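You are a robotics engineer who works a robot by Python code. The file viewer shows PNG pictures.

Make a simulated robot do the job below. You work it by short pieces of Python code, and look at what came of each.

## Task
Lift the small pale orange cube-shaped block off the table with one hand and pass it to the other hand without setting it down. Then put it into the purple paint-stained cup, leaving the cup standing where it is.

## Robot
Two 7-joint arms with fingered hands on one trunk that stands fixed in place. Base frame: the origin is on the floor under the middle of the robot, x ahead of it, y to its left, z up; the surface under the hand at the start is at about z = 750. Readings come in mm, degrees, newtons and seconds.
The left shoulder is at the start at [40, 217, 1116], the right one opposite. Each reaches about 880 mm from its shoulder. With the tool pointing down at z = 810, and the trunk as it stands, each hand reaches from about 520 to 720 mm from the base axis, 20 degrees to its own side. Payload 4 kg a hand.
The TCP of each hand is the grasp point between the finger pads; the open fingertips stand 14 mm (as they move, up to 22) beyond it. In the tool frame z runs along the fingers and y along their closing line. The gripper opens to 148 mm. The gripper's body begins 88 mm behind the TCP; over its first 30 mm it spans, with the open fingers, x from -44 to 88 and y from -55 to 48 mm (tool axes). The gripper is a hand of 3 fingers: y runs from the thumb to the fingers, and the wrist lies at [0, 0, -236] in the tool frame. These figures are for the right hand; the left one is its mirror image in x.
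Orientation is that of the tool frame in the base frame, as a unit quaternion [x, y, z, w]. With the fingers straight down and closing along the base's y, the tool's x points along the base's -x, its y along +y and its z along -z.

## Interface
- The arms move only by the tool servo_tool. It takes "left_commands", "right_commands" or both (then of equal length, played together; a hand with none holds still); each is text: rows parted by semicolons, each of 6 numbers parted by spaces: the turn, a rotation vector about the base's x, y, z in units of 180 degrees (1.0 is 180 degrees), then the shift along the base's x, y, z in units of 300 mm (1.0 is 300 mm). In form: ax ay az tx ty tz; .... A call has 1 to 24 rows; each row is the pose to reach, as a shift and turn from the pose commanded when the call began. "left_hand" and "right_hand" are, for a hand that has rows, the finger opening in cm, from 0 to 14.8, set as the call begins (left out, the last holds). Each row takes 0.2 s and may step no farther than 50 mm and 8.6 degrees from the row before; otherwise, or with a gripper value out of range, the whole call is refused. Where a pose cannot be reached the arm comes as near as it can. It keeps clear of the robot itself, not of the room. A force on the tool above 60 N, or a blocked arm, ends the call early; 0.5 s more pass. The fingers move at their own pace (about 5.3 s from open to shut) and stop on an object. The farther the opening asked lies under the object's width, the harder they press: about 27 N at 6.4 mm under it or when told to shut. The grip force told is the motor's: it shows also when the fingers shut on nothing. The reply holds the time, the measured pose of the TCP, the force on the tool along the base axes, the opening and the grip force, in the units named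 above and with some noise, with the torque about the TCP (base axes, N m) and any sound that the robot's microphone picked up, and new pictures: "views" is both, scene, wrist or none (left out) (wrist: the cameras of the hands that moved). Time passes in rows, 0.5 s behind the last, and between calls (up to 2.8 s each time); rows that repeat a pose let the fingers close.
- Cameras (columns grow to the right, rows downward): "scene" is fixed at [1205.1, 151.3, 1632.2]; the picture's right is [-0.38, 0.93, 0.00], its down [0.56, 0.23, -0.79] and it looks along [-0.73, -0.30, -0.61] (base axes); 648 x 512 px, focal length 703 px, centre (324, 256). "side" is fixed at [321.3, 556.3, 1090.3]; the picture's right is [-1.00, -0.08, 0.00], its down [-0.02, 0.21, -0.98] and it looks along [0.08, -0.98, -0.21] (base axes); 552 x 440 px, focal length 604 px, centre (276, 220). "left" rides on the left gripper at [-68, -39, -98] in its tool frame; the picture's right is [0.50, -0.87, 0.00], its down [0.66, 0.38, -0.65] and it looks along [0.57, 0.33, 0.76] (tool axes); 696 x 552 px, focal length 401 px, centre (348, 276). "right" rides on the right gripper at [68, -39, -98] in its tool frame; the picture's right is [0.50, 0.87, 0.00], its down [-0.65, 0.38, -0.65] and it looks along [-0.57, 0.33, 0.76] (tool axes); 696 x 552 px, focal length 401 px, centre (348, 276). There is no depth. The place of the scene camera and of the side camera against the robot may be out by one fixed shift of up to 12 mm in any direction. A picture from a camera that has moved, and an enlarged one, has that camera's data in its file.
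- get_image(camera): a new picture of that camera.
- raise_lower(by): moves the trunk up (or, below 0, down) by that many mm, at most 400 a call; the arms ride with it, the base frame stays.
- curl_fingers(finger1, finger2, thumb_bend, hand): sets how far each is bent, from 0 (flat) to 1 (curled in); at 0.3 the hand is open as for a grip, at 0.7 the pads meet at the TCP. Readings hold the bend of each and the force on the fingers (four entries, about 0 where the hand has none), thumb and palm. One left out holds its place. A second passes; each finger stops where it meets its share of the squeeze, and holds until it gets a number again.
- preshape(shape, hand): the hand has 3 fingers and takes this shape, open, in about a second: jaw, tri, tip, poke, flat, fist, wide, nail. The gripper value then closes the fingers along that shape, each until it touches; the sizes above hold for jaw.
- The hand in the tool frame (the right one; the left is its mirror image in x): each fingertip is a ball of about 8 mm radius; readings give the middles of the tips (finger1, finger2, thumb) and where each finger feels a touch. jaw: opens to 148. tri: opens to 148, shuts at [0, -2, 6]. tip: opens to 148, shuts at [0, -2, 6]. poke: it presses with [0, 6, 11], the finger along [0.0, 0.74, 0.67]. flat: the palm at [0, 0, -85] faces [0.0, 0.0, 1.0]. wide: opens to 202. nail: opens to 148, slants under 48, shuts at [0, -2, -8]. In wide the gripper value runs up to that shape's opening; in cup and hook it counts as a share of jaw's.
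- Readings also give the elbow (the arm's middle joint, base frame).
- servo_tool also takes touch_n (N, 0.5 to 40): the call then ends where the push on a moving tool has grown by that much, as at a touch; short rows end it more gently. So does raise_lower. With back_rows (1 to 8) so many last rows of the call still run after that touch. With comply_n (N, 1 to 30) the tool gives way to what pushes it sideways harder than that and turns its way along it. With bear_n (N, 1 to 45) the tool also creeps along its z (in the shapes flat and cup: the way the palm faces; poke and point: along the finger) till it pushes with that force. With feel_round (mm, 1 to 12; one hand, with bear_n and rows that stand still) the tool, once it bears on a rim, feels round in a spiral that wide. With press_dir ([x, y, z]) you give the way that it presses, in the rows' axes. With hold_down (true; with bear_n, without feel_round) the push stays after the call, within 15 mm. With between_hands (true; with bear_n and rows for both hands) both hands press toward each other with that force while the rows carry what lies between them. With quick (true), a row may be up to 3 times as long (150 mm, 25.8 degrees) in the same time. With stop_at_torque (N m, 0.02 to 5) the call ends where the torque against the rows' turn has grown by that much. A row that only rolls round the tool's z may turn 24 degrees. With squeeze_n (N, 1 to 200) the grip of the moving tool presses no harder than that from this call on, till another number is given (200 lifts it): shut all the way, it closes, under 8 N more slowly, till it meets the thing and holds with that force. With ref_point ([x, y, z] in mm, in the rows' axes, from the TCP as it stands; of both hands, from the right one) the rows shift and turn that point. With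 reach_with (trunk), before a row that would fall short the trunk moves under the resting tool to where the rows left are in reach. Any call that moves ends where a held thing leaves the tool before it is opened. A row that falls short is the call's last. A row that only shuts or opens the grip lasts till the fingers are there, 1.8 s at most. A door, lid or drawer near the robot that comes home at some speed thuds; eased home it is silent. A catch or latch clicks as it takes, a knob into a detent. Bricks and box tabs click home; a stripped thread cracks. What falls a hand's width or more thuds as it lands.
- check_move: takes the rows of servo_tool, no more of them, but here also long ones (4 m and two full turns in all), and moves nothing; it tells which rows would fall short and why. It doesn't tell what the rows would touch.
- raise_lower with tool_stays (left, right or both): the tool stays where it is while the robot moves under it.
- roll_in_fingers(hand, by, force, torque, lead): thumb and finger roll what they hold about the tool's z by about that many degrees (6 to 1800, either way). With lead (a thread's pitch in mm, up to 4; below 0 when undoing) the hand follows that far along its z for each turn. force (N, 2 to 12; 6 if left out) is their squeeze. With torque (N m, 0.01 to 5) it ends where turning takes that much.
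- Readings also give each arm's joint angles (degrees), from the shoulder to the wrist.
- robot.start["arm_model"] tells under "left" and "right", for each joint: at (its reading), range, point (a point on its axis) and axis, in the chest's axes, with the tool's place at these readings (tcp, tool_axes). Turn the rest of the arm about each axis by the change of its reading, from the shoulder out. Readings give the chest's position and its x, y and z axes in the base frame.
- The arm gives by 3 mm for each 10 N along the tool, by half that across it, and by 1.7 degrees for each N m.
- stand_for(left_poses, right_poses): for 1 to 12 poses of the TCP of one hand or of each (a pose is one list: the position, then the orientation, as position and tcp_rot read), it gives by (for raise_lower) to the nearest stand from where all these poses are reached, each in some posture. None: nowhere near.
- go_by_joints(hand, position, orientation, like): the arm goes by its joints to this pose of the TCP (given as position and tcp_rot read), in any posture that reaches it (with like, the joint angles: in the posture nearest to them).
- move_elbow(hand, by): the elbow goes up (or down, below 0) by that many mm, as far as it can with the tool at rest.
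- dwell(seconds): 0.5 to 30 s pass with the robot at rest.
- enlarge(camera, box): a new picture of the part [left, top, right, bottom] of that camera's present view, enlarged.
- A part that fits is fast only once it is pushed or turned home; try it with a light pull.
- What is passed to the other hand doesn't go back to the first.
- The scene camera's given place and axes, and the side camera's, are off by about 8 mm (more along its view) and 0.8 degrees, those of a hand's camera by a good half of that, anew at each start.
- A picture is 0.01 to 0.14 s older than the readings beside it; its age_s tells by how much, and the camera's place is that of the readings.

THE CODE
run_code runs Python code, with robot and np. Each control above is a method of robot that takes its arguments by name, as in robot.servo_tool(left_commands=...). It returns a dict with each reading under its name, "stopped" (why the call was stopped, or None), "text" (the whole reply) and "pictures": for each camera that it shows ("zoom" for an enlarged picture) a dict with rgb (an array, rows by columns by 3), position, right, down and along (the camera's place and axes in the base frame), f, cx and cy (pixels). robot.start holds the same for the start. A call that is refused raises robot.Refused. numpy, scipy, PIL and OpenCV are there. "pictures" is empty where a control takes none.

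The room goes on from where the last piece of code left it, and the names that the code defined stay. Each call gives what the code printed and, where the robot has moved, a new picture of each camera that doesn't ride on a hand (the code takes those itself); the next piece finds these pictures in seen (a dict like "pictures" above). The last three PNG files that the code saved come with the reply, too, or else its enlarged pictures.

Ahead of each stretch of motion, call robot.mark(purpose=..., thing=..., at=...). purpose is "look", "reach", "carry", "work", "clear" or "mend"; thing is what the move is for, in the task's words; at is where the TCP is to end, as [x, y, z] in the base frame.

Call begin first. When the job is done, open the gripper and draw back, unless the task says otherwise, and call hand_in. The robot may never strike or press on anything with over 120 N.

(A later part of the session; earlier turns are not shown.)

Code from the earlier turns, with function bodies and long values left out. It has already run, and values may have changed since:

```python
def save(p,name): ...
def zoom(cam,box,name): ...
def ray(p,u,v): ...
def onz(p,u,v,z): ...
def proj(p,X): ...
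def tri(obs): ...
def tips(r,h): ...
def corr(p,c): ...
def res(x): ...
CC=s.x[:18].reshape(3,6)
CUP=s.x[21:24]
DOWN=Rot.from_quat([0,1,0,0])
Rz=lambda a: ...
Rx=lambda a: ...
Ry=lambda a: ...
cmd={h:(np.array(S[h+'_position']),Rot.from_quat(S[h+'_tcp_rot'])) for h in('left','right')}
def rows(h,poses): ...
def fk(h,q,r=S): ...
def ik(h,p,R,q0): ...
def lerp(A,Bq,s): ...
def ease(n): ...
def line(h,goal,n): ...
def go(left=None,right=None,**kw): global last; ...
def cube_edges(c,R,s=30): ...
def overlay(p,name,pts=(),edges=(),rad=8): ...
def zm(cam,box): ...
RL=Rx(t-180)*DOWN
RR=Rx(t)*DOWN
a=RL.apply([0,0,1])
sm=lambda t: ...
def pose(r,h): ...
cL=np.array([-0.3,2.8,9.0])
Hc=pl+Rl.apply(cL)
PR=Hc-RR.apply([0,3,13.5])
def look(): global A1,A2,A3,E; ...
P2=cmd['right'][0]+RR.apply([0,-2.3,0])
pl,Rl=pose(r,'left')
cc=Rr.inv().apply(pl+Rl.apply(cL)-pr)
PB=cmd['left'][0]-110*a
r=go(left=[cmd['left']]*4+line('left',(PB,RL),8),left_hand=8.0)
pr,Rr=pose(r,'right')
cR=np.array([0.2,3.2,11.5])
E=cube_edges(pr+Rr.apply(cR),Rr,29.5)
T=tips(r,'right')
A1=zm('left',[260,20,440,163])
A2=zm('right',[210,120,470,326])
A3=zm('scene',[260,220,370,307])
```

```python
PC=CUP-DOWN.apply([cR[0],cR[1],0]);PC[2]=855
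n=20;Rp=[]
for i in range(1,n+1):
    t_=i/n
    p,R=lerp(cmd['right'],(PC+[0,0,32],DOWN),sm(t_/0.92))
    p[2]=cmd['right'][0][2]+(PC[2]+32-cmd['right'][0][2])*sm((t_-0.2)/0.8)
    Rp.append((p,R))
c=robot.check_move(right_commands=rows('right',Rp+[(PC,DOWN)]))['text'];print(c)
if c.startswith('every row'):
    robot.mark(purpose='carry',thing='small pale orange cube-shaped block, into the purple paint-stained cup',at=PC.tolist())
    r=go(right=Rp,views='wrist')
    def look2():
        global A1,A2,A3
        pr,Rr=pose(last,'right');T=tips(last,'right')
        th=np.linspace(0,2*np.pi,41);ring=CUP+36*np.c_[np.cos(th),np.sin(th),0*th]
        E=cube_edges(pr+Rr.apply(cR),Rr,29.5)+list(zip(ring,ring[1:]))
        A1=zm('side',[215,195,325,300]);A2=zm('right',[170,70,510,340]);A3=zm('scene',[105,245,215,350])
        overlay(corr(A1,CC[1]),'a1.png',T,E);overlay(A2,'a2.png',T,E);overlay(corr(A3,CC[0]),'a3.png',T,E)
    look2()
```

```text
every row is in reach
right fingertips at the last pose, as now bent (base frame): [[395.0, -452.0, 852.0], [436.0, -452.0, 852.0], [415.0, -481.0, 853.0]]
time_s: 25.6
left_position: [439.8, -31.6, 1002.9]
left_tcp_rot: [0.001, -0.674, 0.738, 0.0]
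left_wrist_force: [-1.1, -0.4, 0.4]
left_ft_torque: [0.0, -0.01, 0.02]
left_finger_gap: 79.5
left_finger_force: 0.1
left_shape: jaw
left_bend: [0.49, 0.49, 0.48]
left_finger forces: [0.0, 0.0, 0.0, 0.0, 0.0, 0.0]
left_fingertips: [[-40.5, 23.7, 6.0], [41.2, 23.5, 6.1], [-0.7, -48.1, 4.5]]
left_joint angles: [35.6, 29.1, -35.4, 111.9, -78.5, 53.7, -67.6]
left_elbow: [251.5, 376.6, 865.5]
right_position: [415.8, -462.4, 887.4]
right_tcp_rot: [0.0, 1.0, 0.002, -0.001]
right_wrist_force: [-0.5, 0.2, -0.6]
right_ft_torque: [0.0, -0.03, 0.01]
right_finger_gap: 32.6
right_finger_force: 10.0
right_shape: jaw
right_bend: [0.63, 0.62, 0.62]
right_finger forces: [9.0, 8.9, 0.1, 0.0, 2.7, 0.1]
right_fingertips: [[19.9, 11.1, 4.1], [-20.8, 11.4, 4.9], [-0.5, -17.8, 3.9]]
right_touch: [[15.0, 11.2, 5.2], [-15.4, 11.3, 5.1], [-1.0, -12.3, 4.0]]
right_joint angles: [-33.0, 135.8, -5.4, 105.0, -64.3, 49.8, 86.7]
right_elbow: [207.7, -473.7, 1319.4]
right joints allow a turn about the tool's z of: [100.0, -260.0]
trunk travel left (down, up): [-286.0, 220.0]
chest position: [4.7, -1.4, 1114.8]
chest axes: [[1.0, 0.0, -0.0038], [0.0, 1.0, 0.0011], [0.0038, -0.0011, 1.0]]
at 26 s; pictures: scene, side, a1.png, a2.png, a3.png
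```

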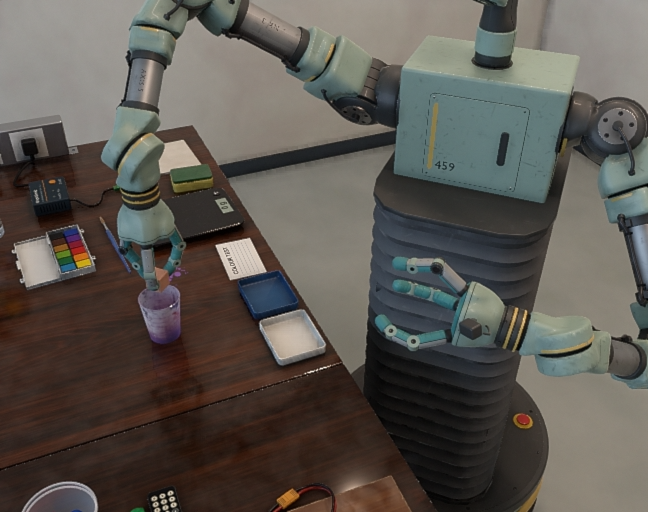

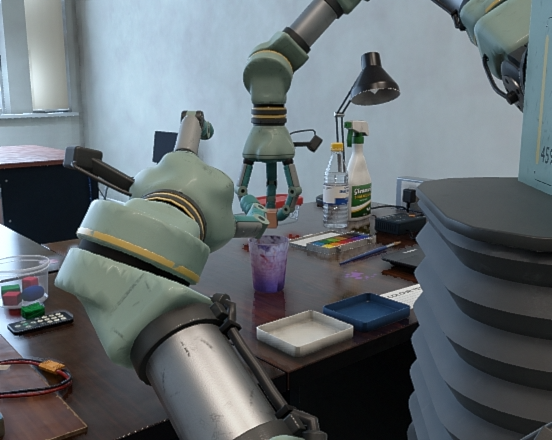

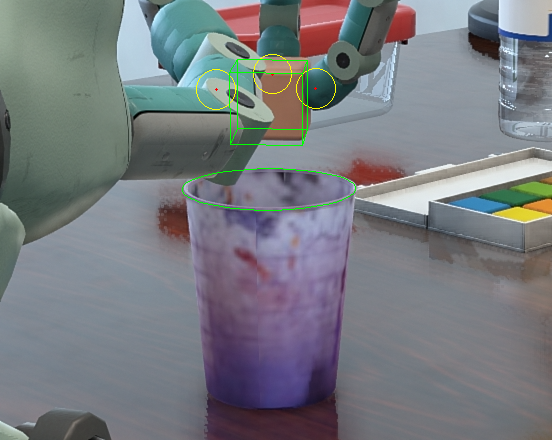

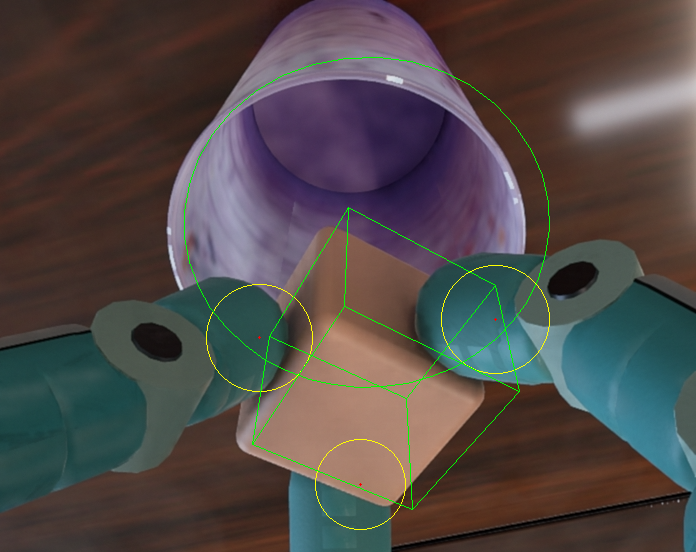

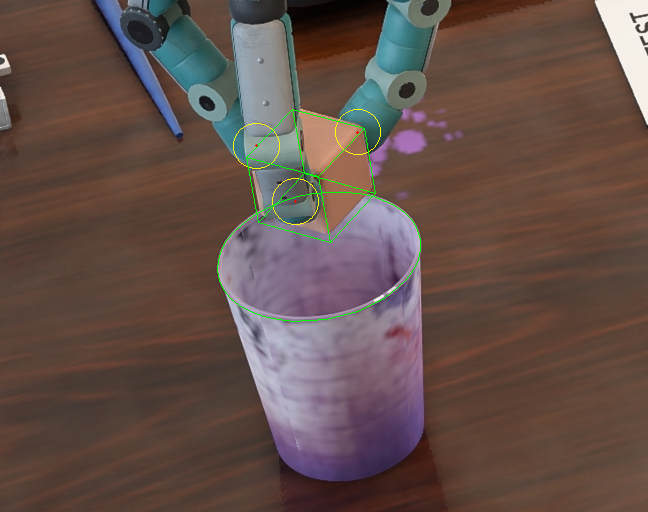

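```python
PC=np.array([416.5,-464.6,853.5])
robot.mark(purpose='carry',thing='small pale orange cube-shaped block, into the purple paint-stained cup',at=PC.tolist())
r=go(right=line('right',(PC,DOWN),6),touch_n=3)
look2()
```

```text
time_s: 27.5
left_position: [439.9, -31.6, 1002.7]
left_tcp_rot: [0.001, -0.674, 0.738, 0.0]
left_wrist_force: [0.5, 0.2, 0.2]
left_ft_torque: [-0.03, 0.02, -0.03]
left_finger_gap: 79.5
left_finger_force: 0.1
left_shape: jaw
left_bend: [0.49, 0.49, 0.48]
left_finger forces: [0.0, 0.0, 0.0, 0.0, 0.0, 0.1]
left_fingertips: [[-40.5, 23.7, 6.0], [41.2, 23.5, 6.1], [-0.7, -48.1, 4.5]]
left_joint angles: [35.6, 29.1, -35.4, 111.9, -78.5, 53.7, -67.6]
left_elbow: [251.5, 376.6, 865.5]
right_position: [416.3, -462.4, 855.8]
right_tcp_rot: [-0.001, 1.0, 0.002, -0.001]
right_wrist_force: [-0.5, -0.3, -0.3]
right_ft_torque: [0.01, -0.04, -0.02]
right_finger_gap: 32.5
right_finger_force: 10.2
right_shape: jaw
right_bend: [0.63, 0.62, 0.62]
right_finger forces: [9.1, 8.9, 0.0, 0.1, 2.2, 0.0]
right_fingertips: [[19.9, 11.1, 4.1], [-20.8, 11.4, 4.9], [-0.5, -17.8, 3.9]]
right_touch: [[14.8, 10.6, 4.8], [-14.8, 10.5, 4.5], [0.1, -12.1, 4.4]]
right_joint angles: [-38.1, 135.1, -4.6, 104.6, -65.1, 45.0, 89.5]
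right_elbow: [224.5, -474.2, 1299.8]
right joints allow a turn about the tool's z of: [100.0, -260.0]
trunk travel left (down, up): [-286.0, 220.0]
chest position: [4.8, -1.4, 1114.8]
chest axes: [[1.0, 0.0, -0.0039], [0.0, 1.0, 0.001], [0.0039, -0.001, 1.0]]
at 28 s; pictures: scene, side, a1.png, a2.png, a3.png
```

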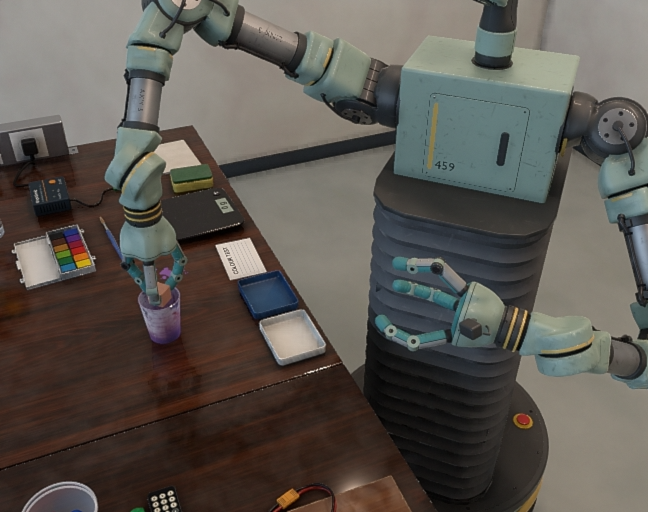

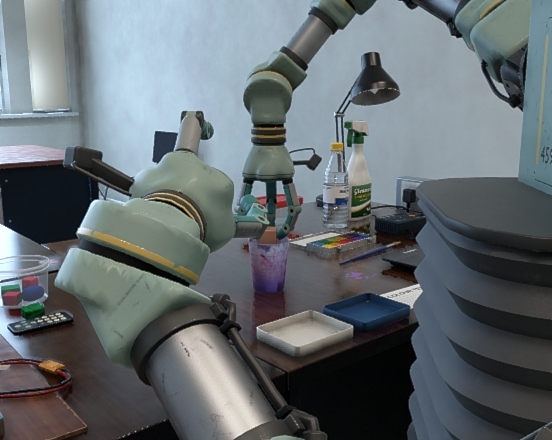

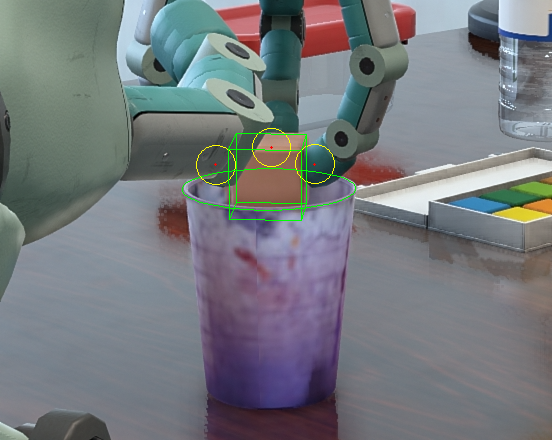

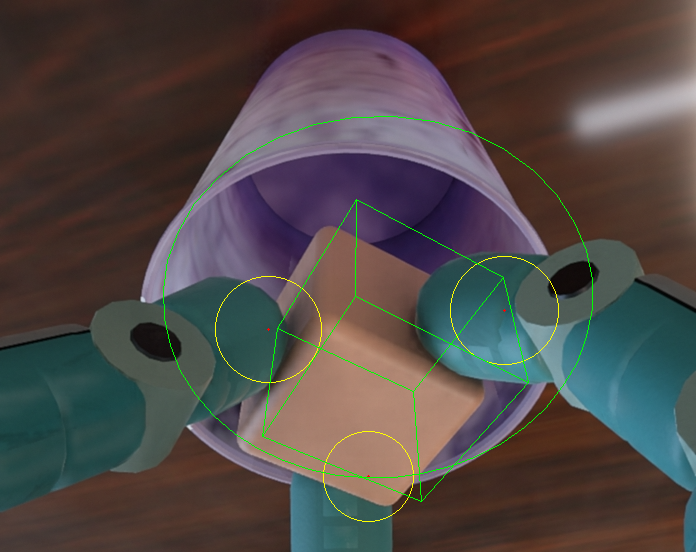

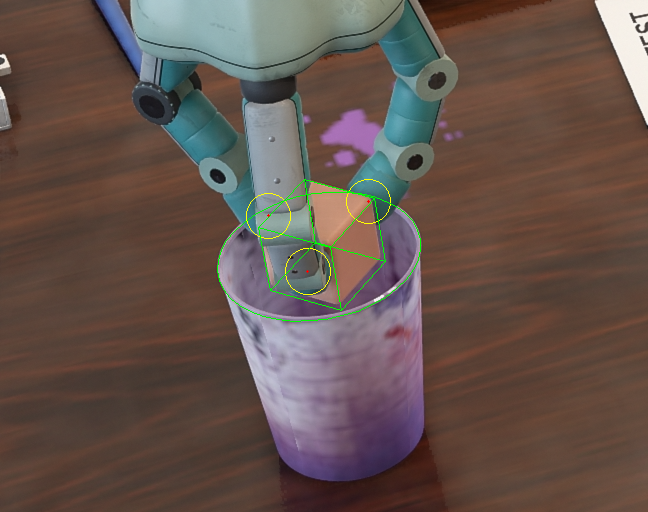

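```python
PU=PC+[0,0,140]
robot.mark(purpose='clear',thing='small pale orange cube-shaped block, in the purple paint-stained cup',at=PU.tolist())
r=go(right=[cmd['right']]*2,right_hand=4.5)
A2=zm('right',[170,70,510,340]);save(A2,'a2.png')
```

```text
time_s: 28.9
left_position: [439.8, -31.5, 1002.8]
left_tcp_rot: [0.001, -0.674, 0.738, 0.0]
left_wrist_force: [0.3, 0.7, 0.3]
left_mean force: [-0.01, -0.11, -0.03]
left_ft_torque: [0.0, -0.02, 0.0]
left_finger_gap: 79.5
left_finger_force: 0.0
left_shape: jaw
left_bend: [0.49, 0.49, 0.48]
left_finger forces: [0.0, 0.1, 0.0, 0.0, 0.0, 0.0]
left_fingertips: [[-40.5, 23.7, 6.0], [41.2, 23.5, 6.1], [-0.7, -48.1, 4.5]]
left_joint angles: [35.6, 29.1, -35.4, 111.9, -78.5, 53.7, -67.6]
left_elbow: [251.5, 376.6, 865.5]
right_position: [416.2, -462.4, 856.1]
right_tcp_rot: [0.0, 1.0, 0.002, 0.0]
right_wrist_force: [-0.6, 0.4, -0.3]
right_mean force: [-0.02, -0.1, 0.21]
right_ft_torque: [-0.01, 0.04, -0.02]
right_finger_gap: 45.9
right_finger_force: 0.1
right_shape: jaw
right_bend: [0.58, 0.58, 0.57]
right_finger forces: [0.0, 0.0, 0.0, 0.0, 0.0, 0.0]
right_fingertips: [[26.0, 15.0, 5.7], [-26.5, 15.1, 6.1], [-0.3, -30.6, 5.0]]
right_joint angles: [-38.1, 135.1, -4.6, 104.6, -65.1, 45.0, 89.5]
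right_elbow: [224.5, -474.2, 1299.8]
right joints allow a turn about the tool's z of: [100.0, -260.0]
trunk travel left (down, up): [-286.0, 220.0]
chest position: [4.7, -1.3, 1114.9]
chest axes: [[1.0, 0.0, -0.0039], [0.0, 1.0, 0.001], [0.0039, -0.001, 1.0]]
heard: thud
at 29 s; pictures: scene, side, a2.png
```

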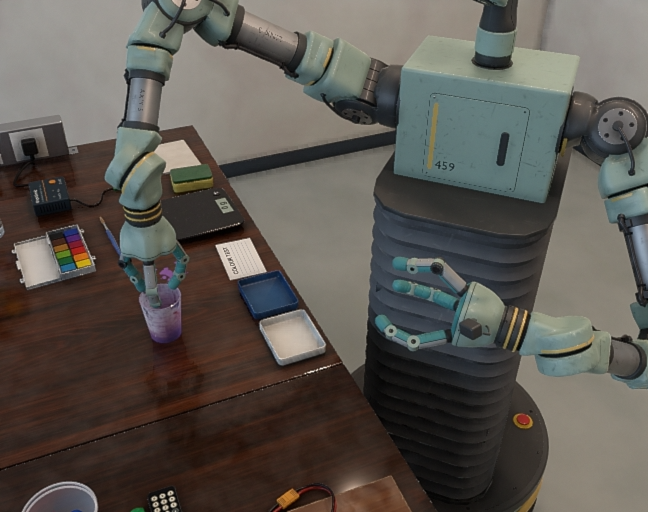

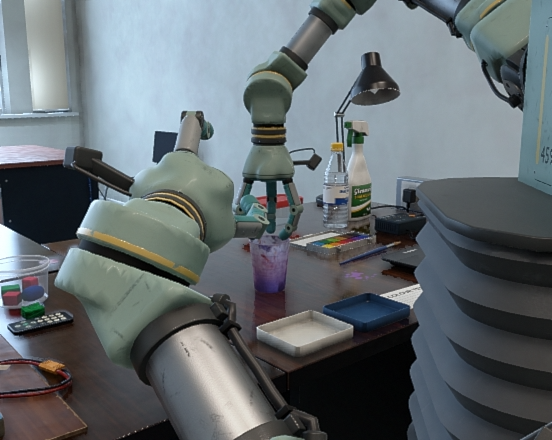

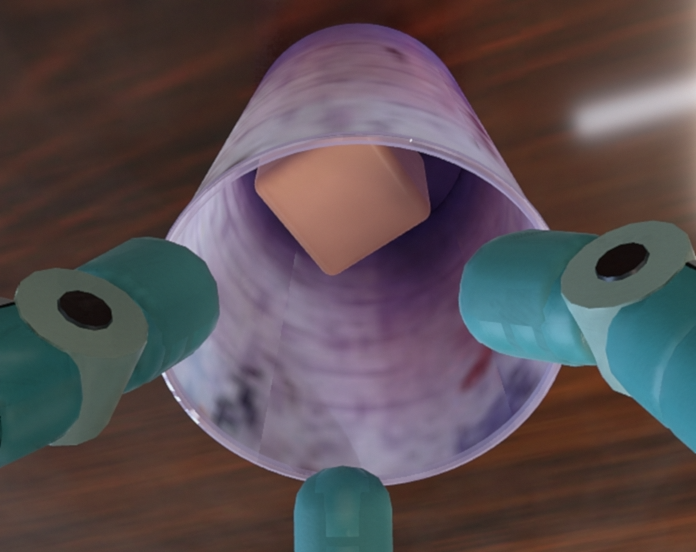

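```python
r=go(right=line('right',(PU,DOWN),9),right_hand=10.0,views='wrist')
save(r['pictures']['right'],'r.png')
th=np.linspace(0,2*np.pi,41);ring=CUP+36*np.c_[np.cos(th),np.sin(th),0*th];E=list(zip(ring,ring[1:]))
overlay(corr(zm('side',[215,205,325,305]),CC[1]),'a1.png',(),E);overlay(corr(zm('scene',[105,255,215,355]),CC[0]),'a3.png',(),E)
```

```text
time_s: 31.1
left_position: [438.7, -29.6, 1003.7]
left_tcp_rot: [0.001, -0.674, 0.738, 0.0]
left_wrist_force: [-0.5, 0.0, 0.5]
left_ft_torque: [0.01, 0.0, 0.0]
left_finger_gap: 79.5
left_finger_force: 0.0
left_shape: jaw
left_bend: [0.49, 0.49, 0.48]
left_finger forces: [0.0, 0.0, 0.1, 0.1, 0.0, 0.1]
left_fingertips: [[-40.5, 23.7, 6.0], [41.2, 23.5, 6.1], [-0.7, -48.1, 4.5]]
left_joint angles: [35.6, 29.1, -35.4, 111.8, -78.5, 53.8, -67.6]
left_elbow: [251.5, 376.6, 865.5]
right_position: [413.1, -462.7, 995.8]
right_tcp_rot: [0.0, 1.0, 0.002, 0.0]
right_wrist_force: [0.1, -0.9, 0.1]
right_ft_torque: [0.0, 0.0, 0.01]
right_finger_gap: 100.0
right_finger_force: 0.0
right_shape: jaw
right_bend: [0.43, 0.43, 0.43]
right_finger forces: [0.0, 0.0, 0.1, 0.0, 0.0, 0.1]
right_fingertips: [[50.6, 29.1, 6.1], [-50.0, 29.5, 6.0], [0.1, -58.7, 5.5]]
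right_joint angles: [-19.7, 134.5, -0.7, 101.2, -69.1, 72.9, 78.1]
right_elbow: [152.3, -477.1, 1350.2]
right joints allow a turn about the tool's z of: [100.0, -250.0]
trunk travel left (down, up): [-286.0, 220.0]
chest position: [4.4, -1.5, 1114.9]
chest axes: [[1.0, 0.0, -0.0036], [0.0, 1.0, 0.0012], [0.0036, -0.0012, 1.0]]
at 31 s; pictures: scene, side, r.png, a1.png, a3.png
```

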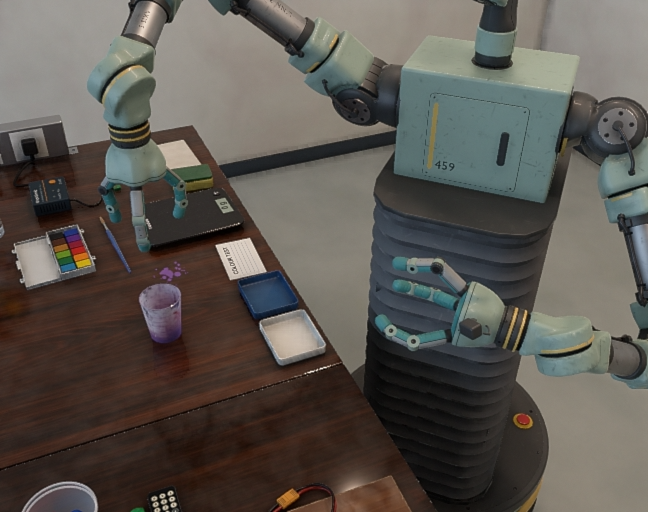

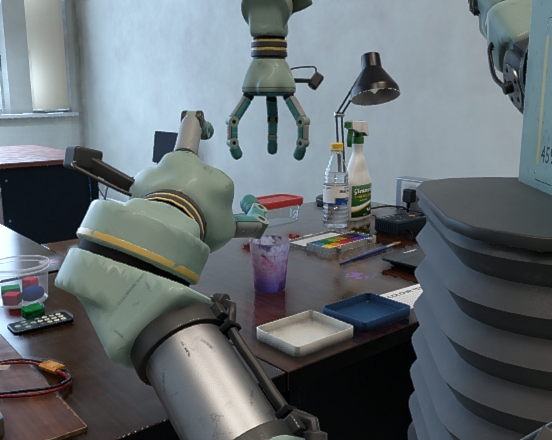

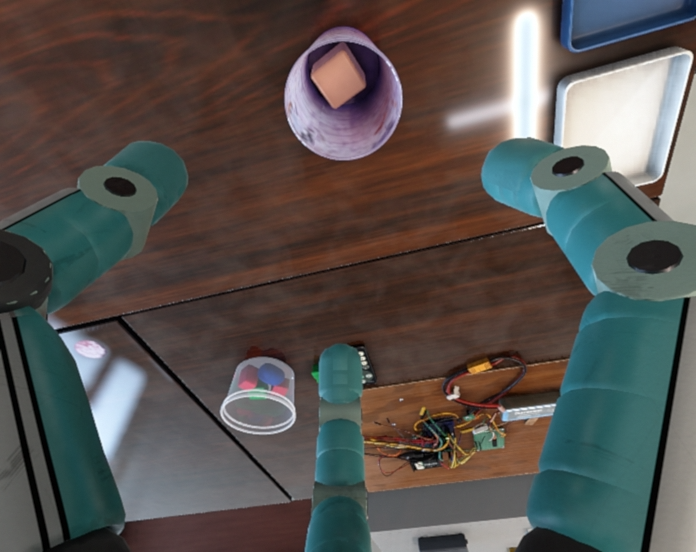

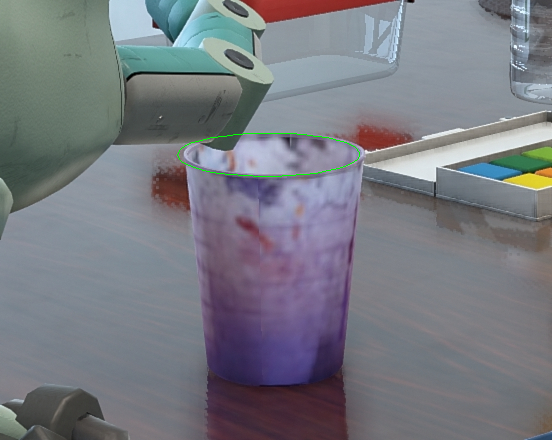

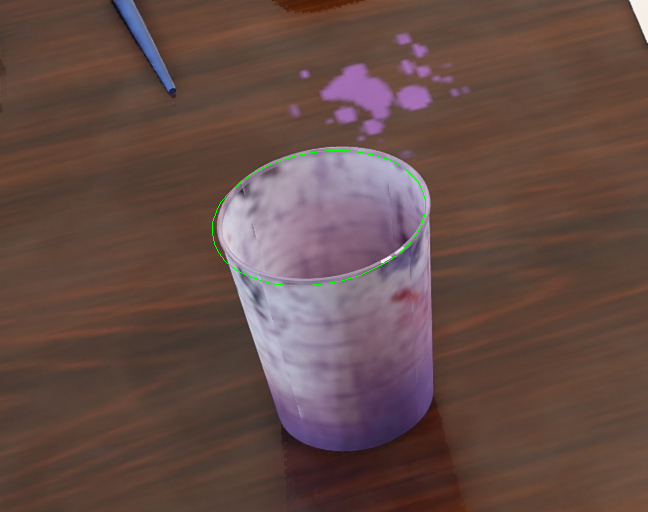

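Request:
hand_in()

```text
Handed in.
```

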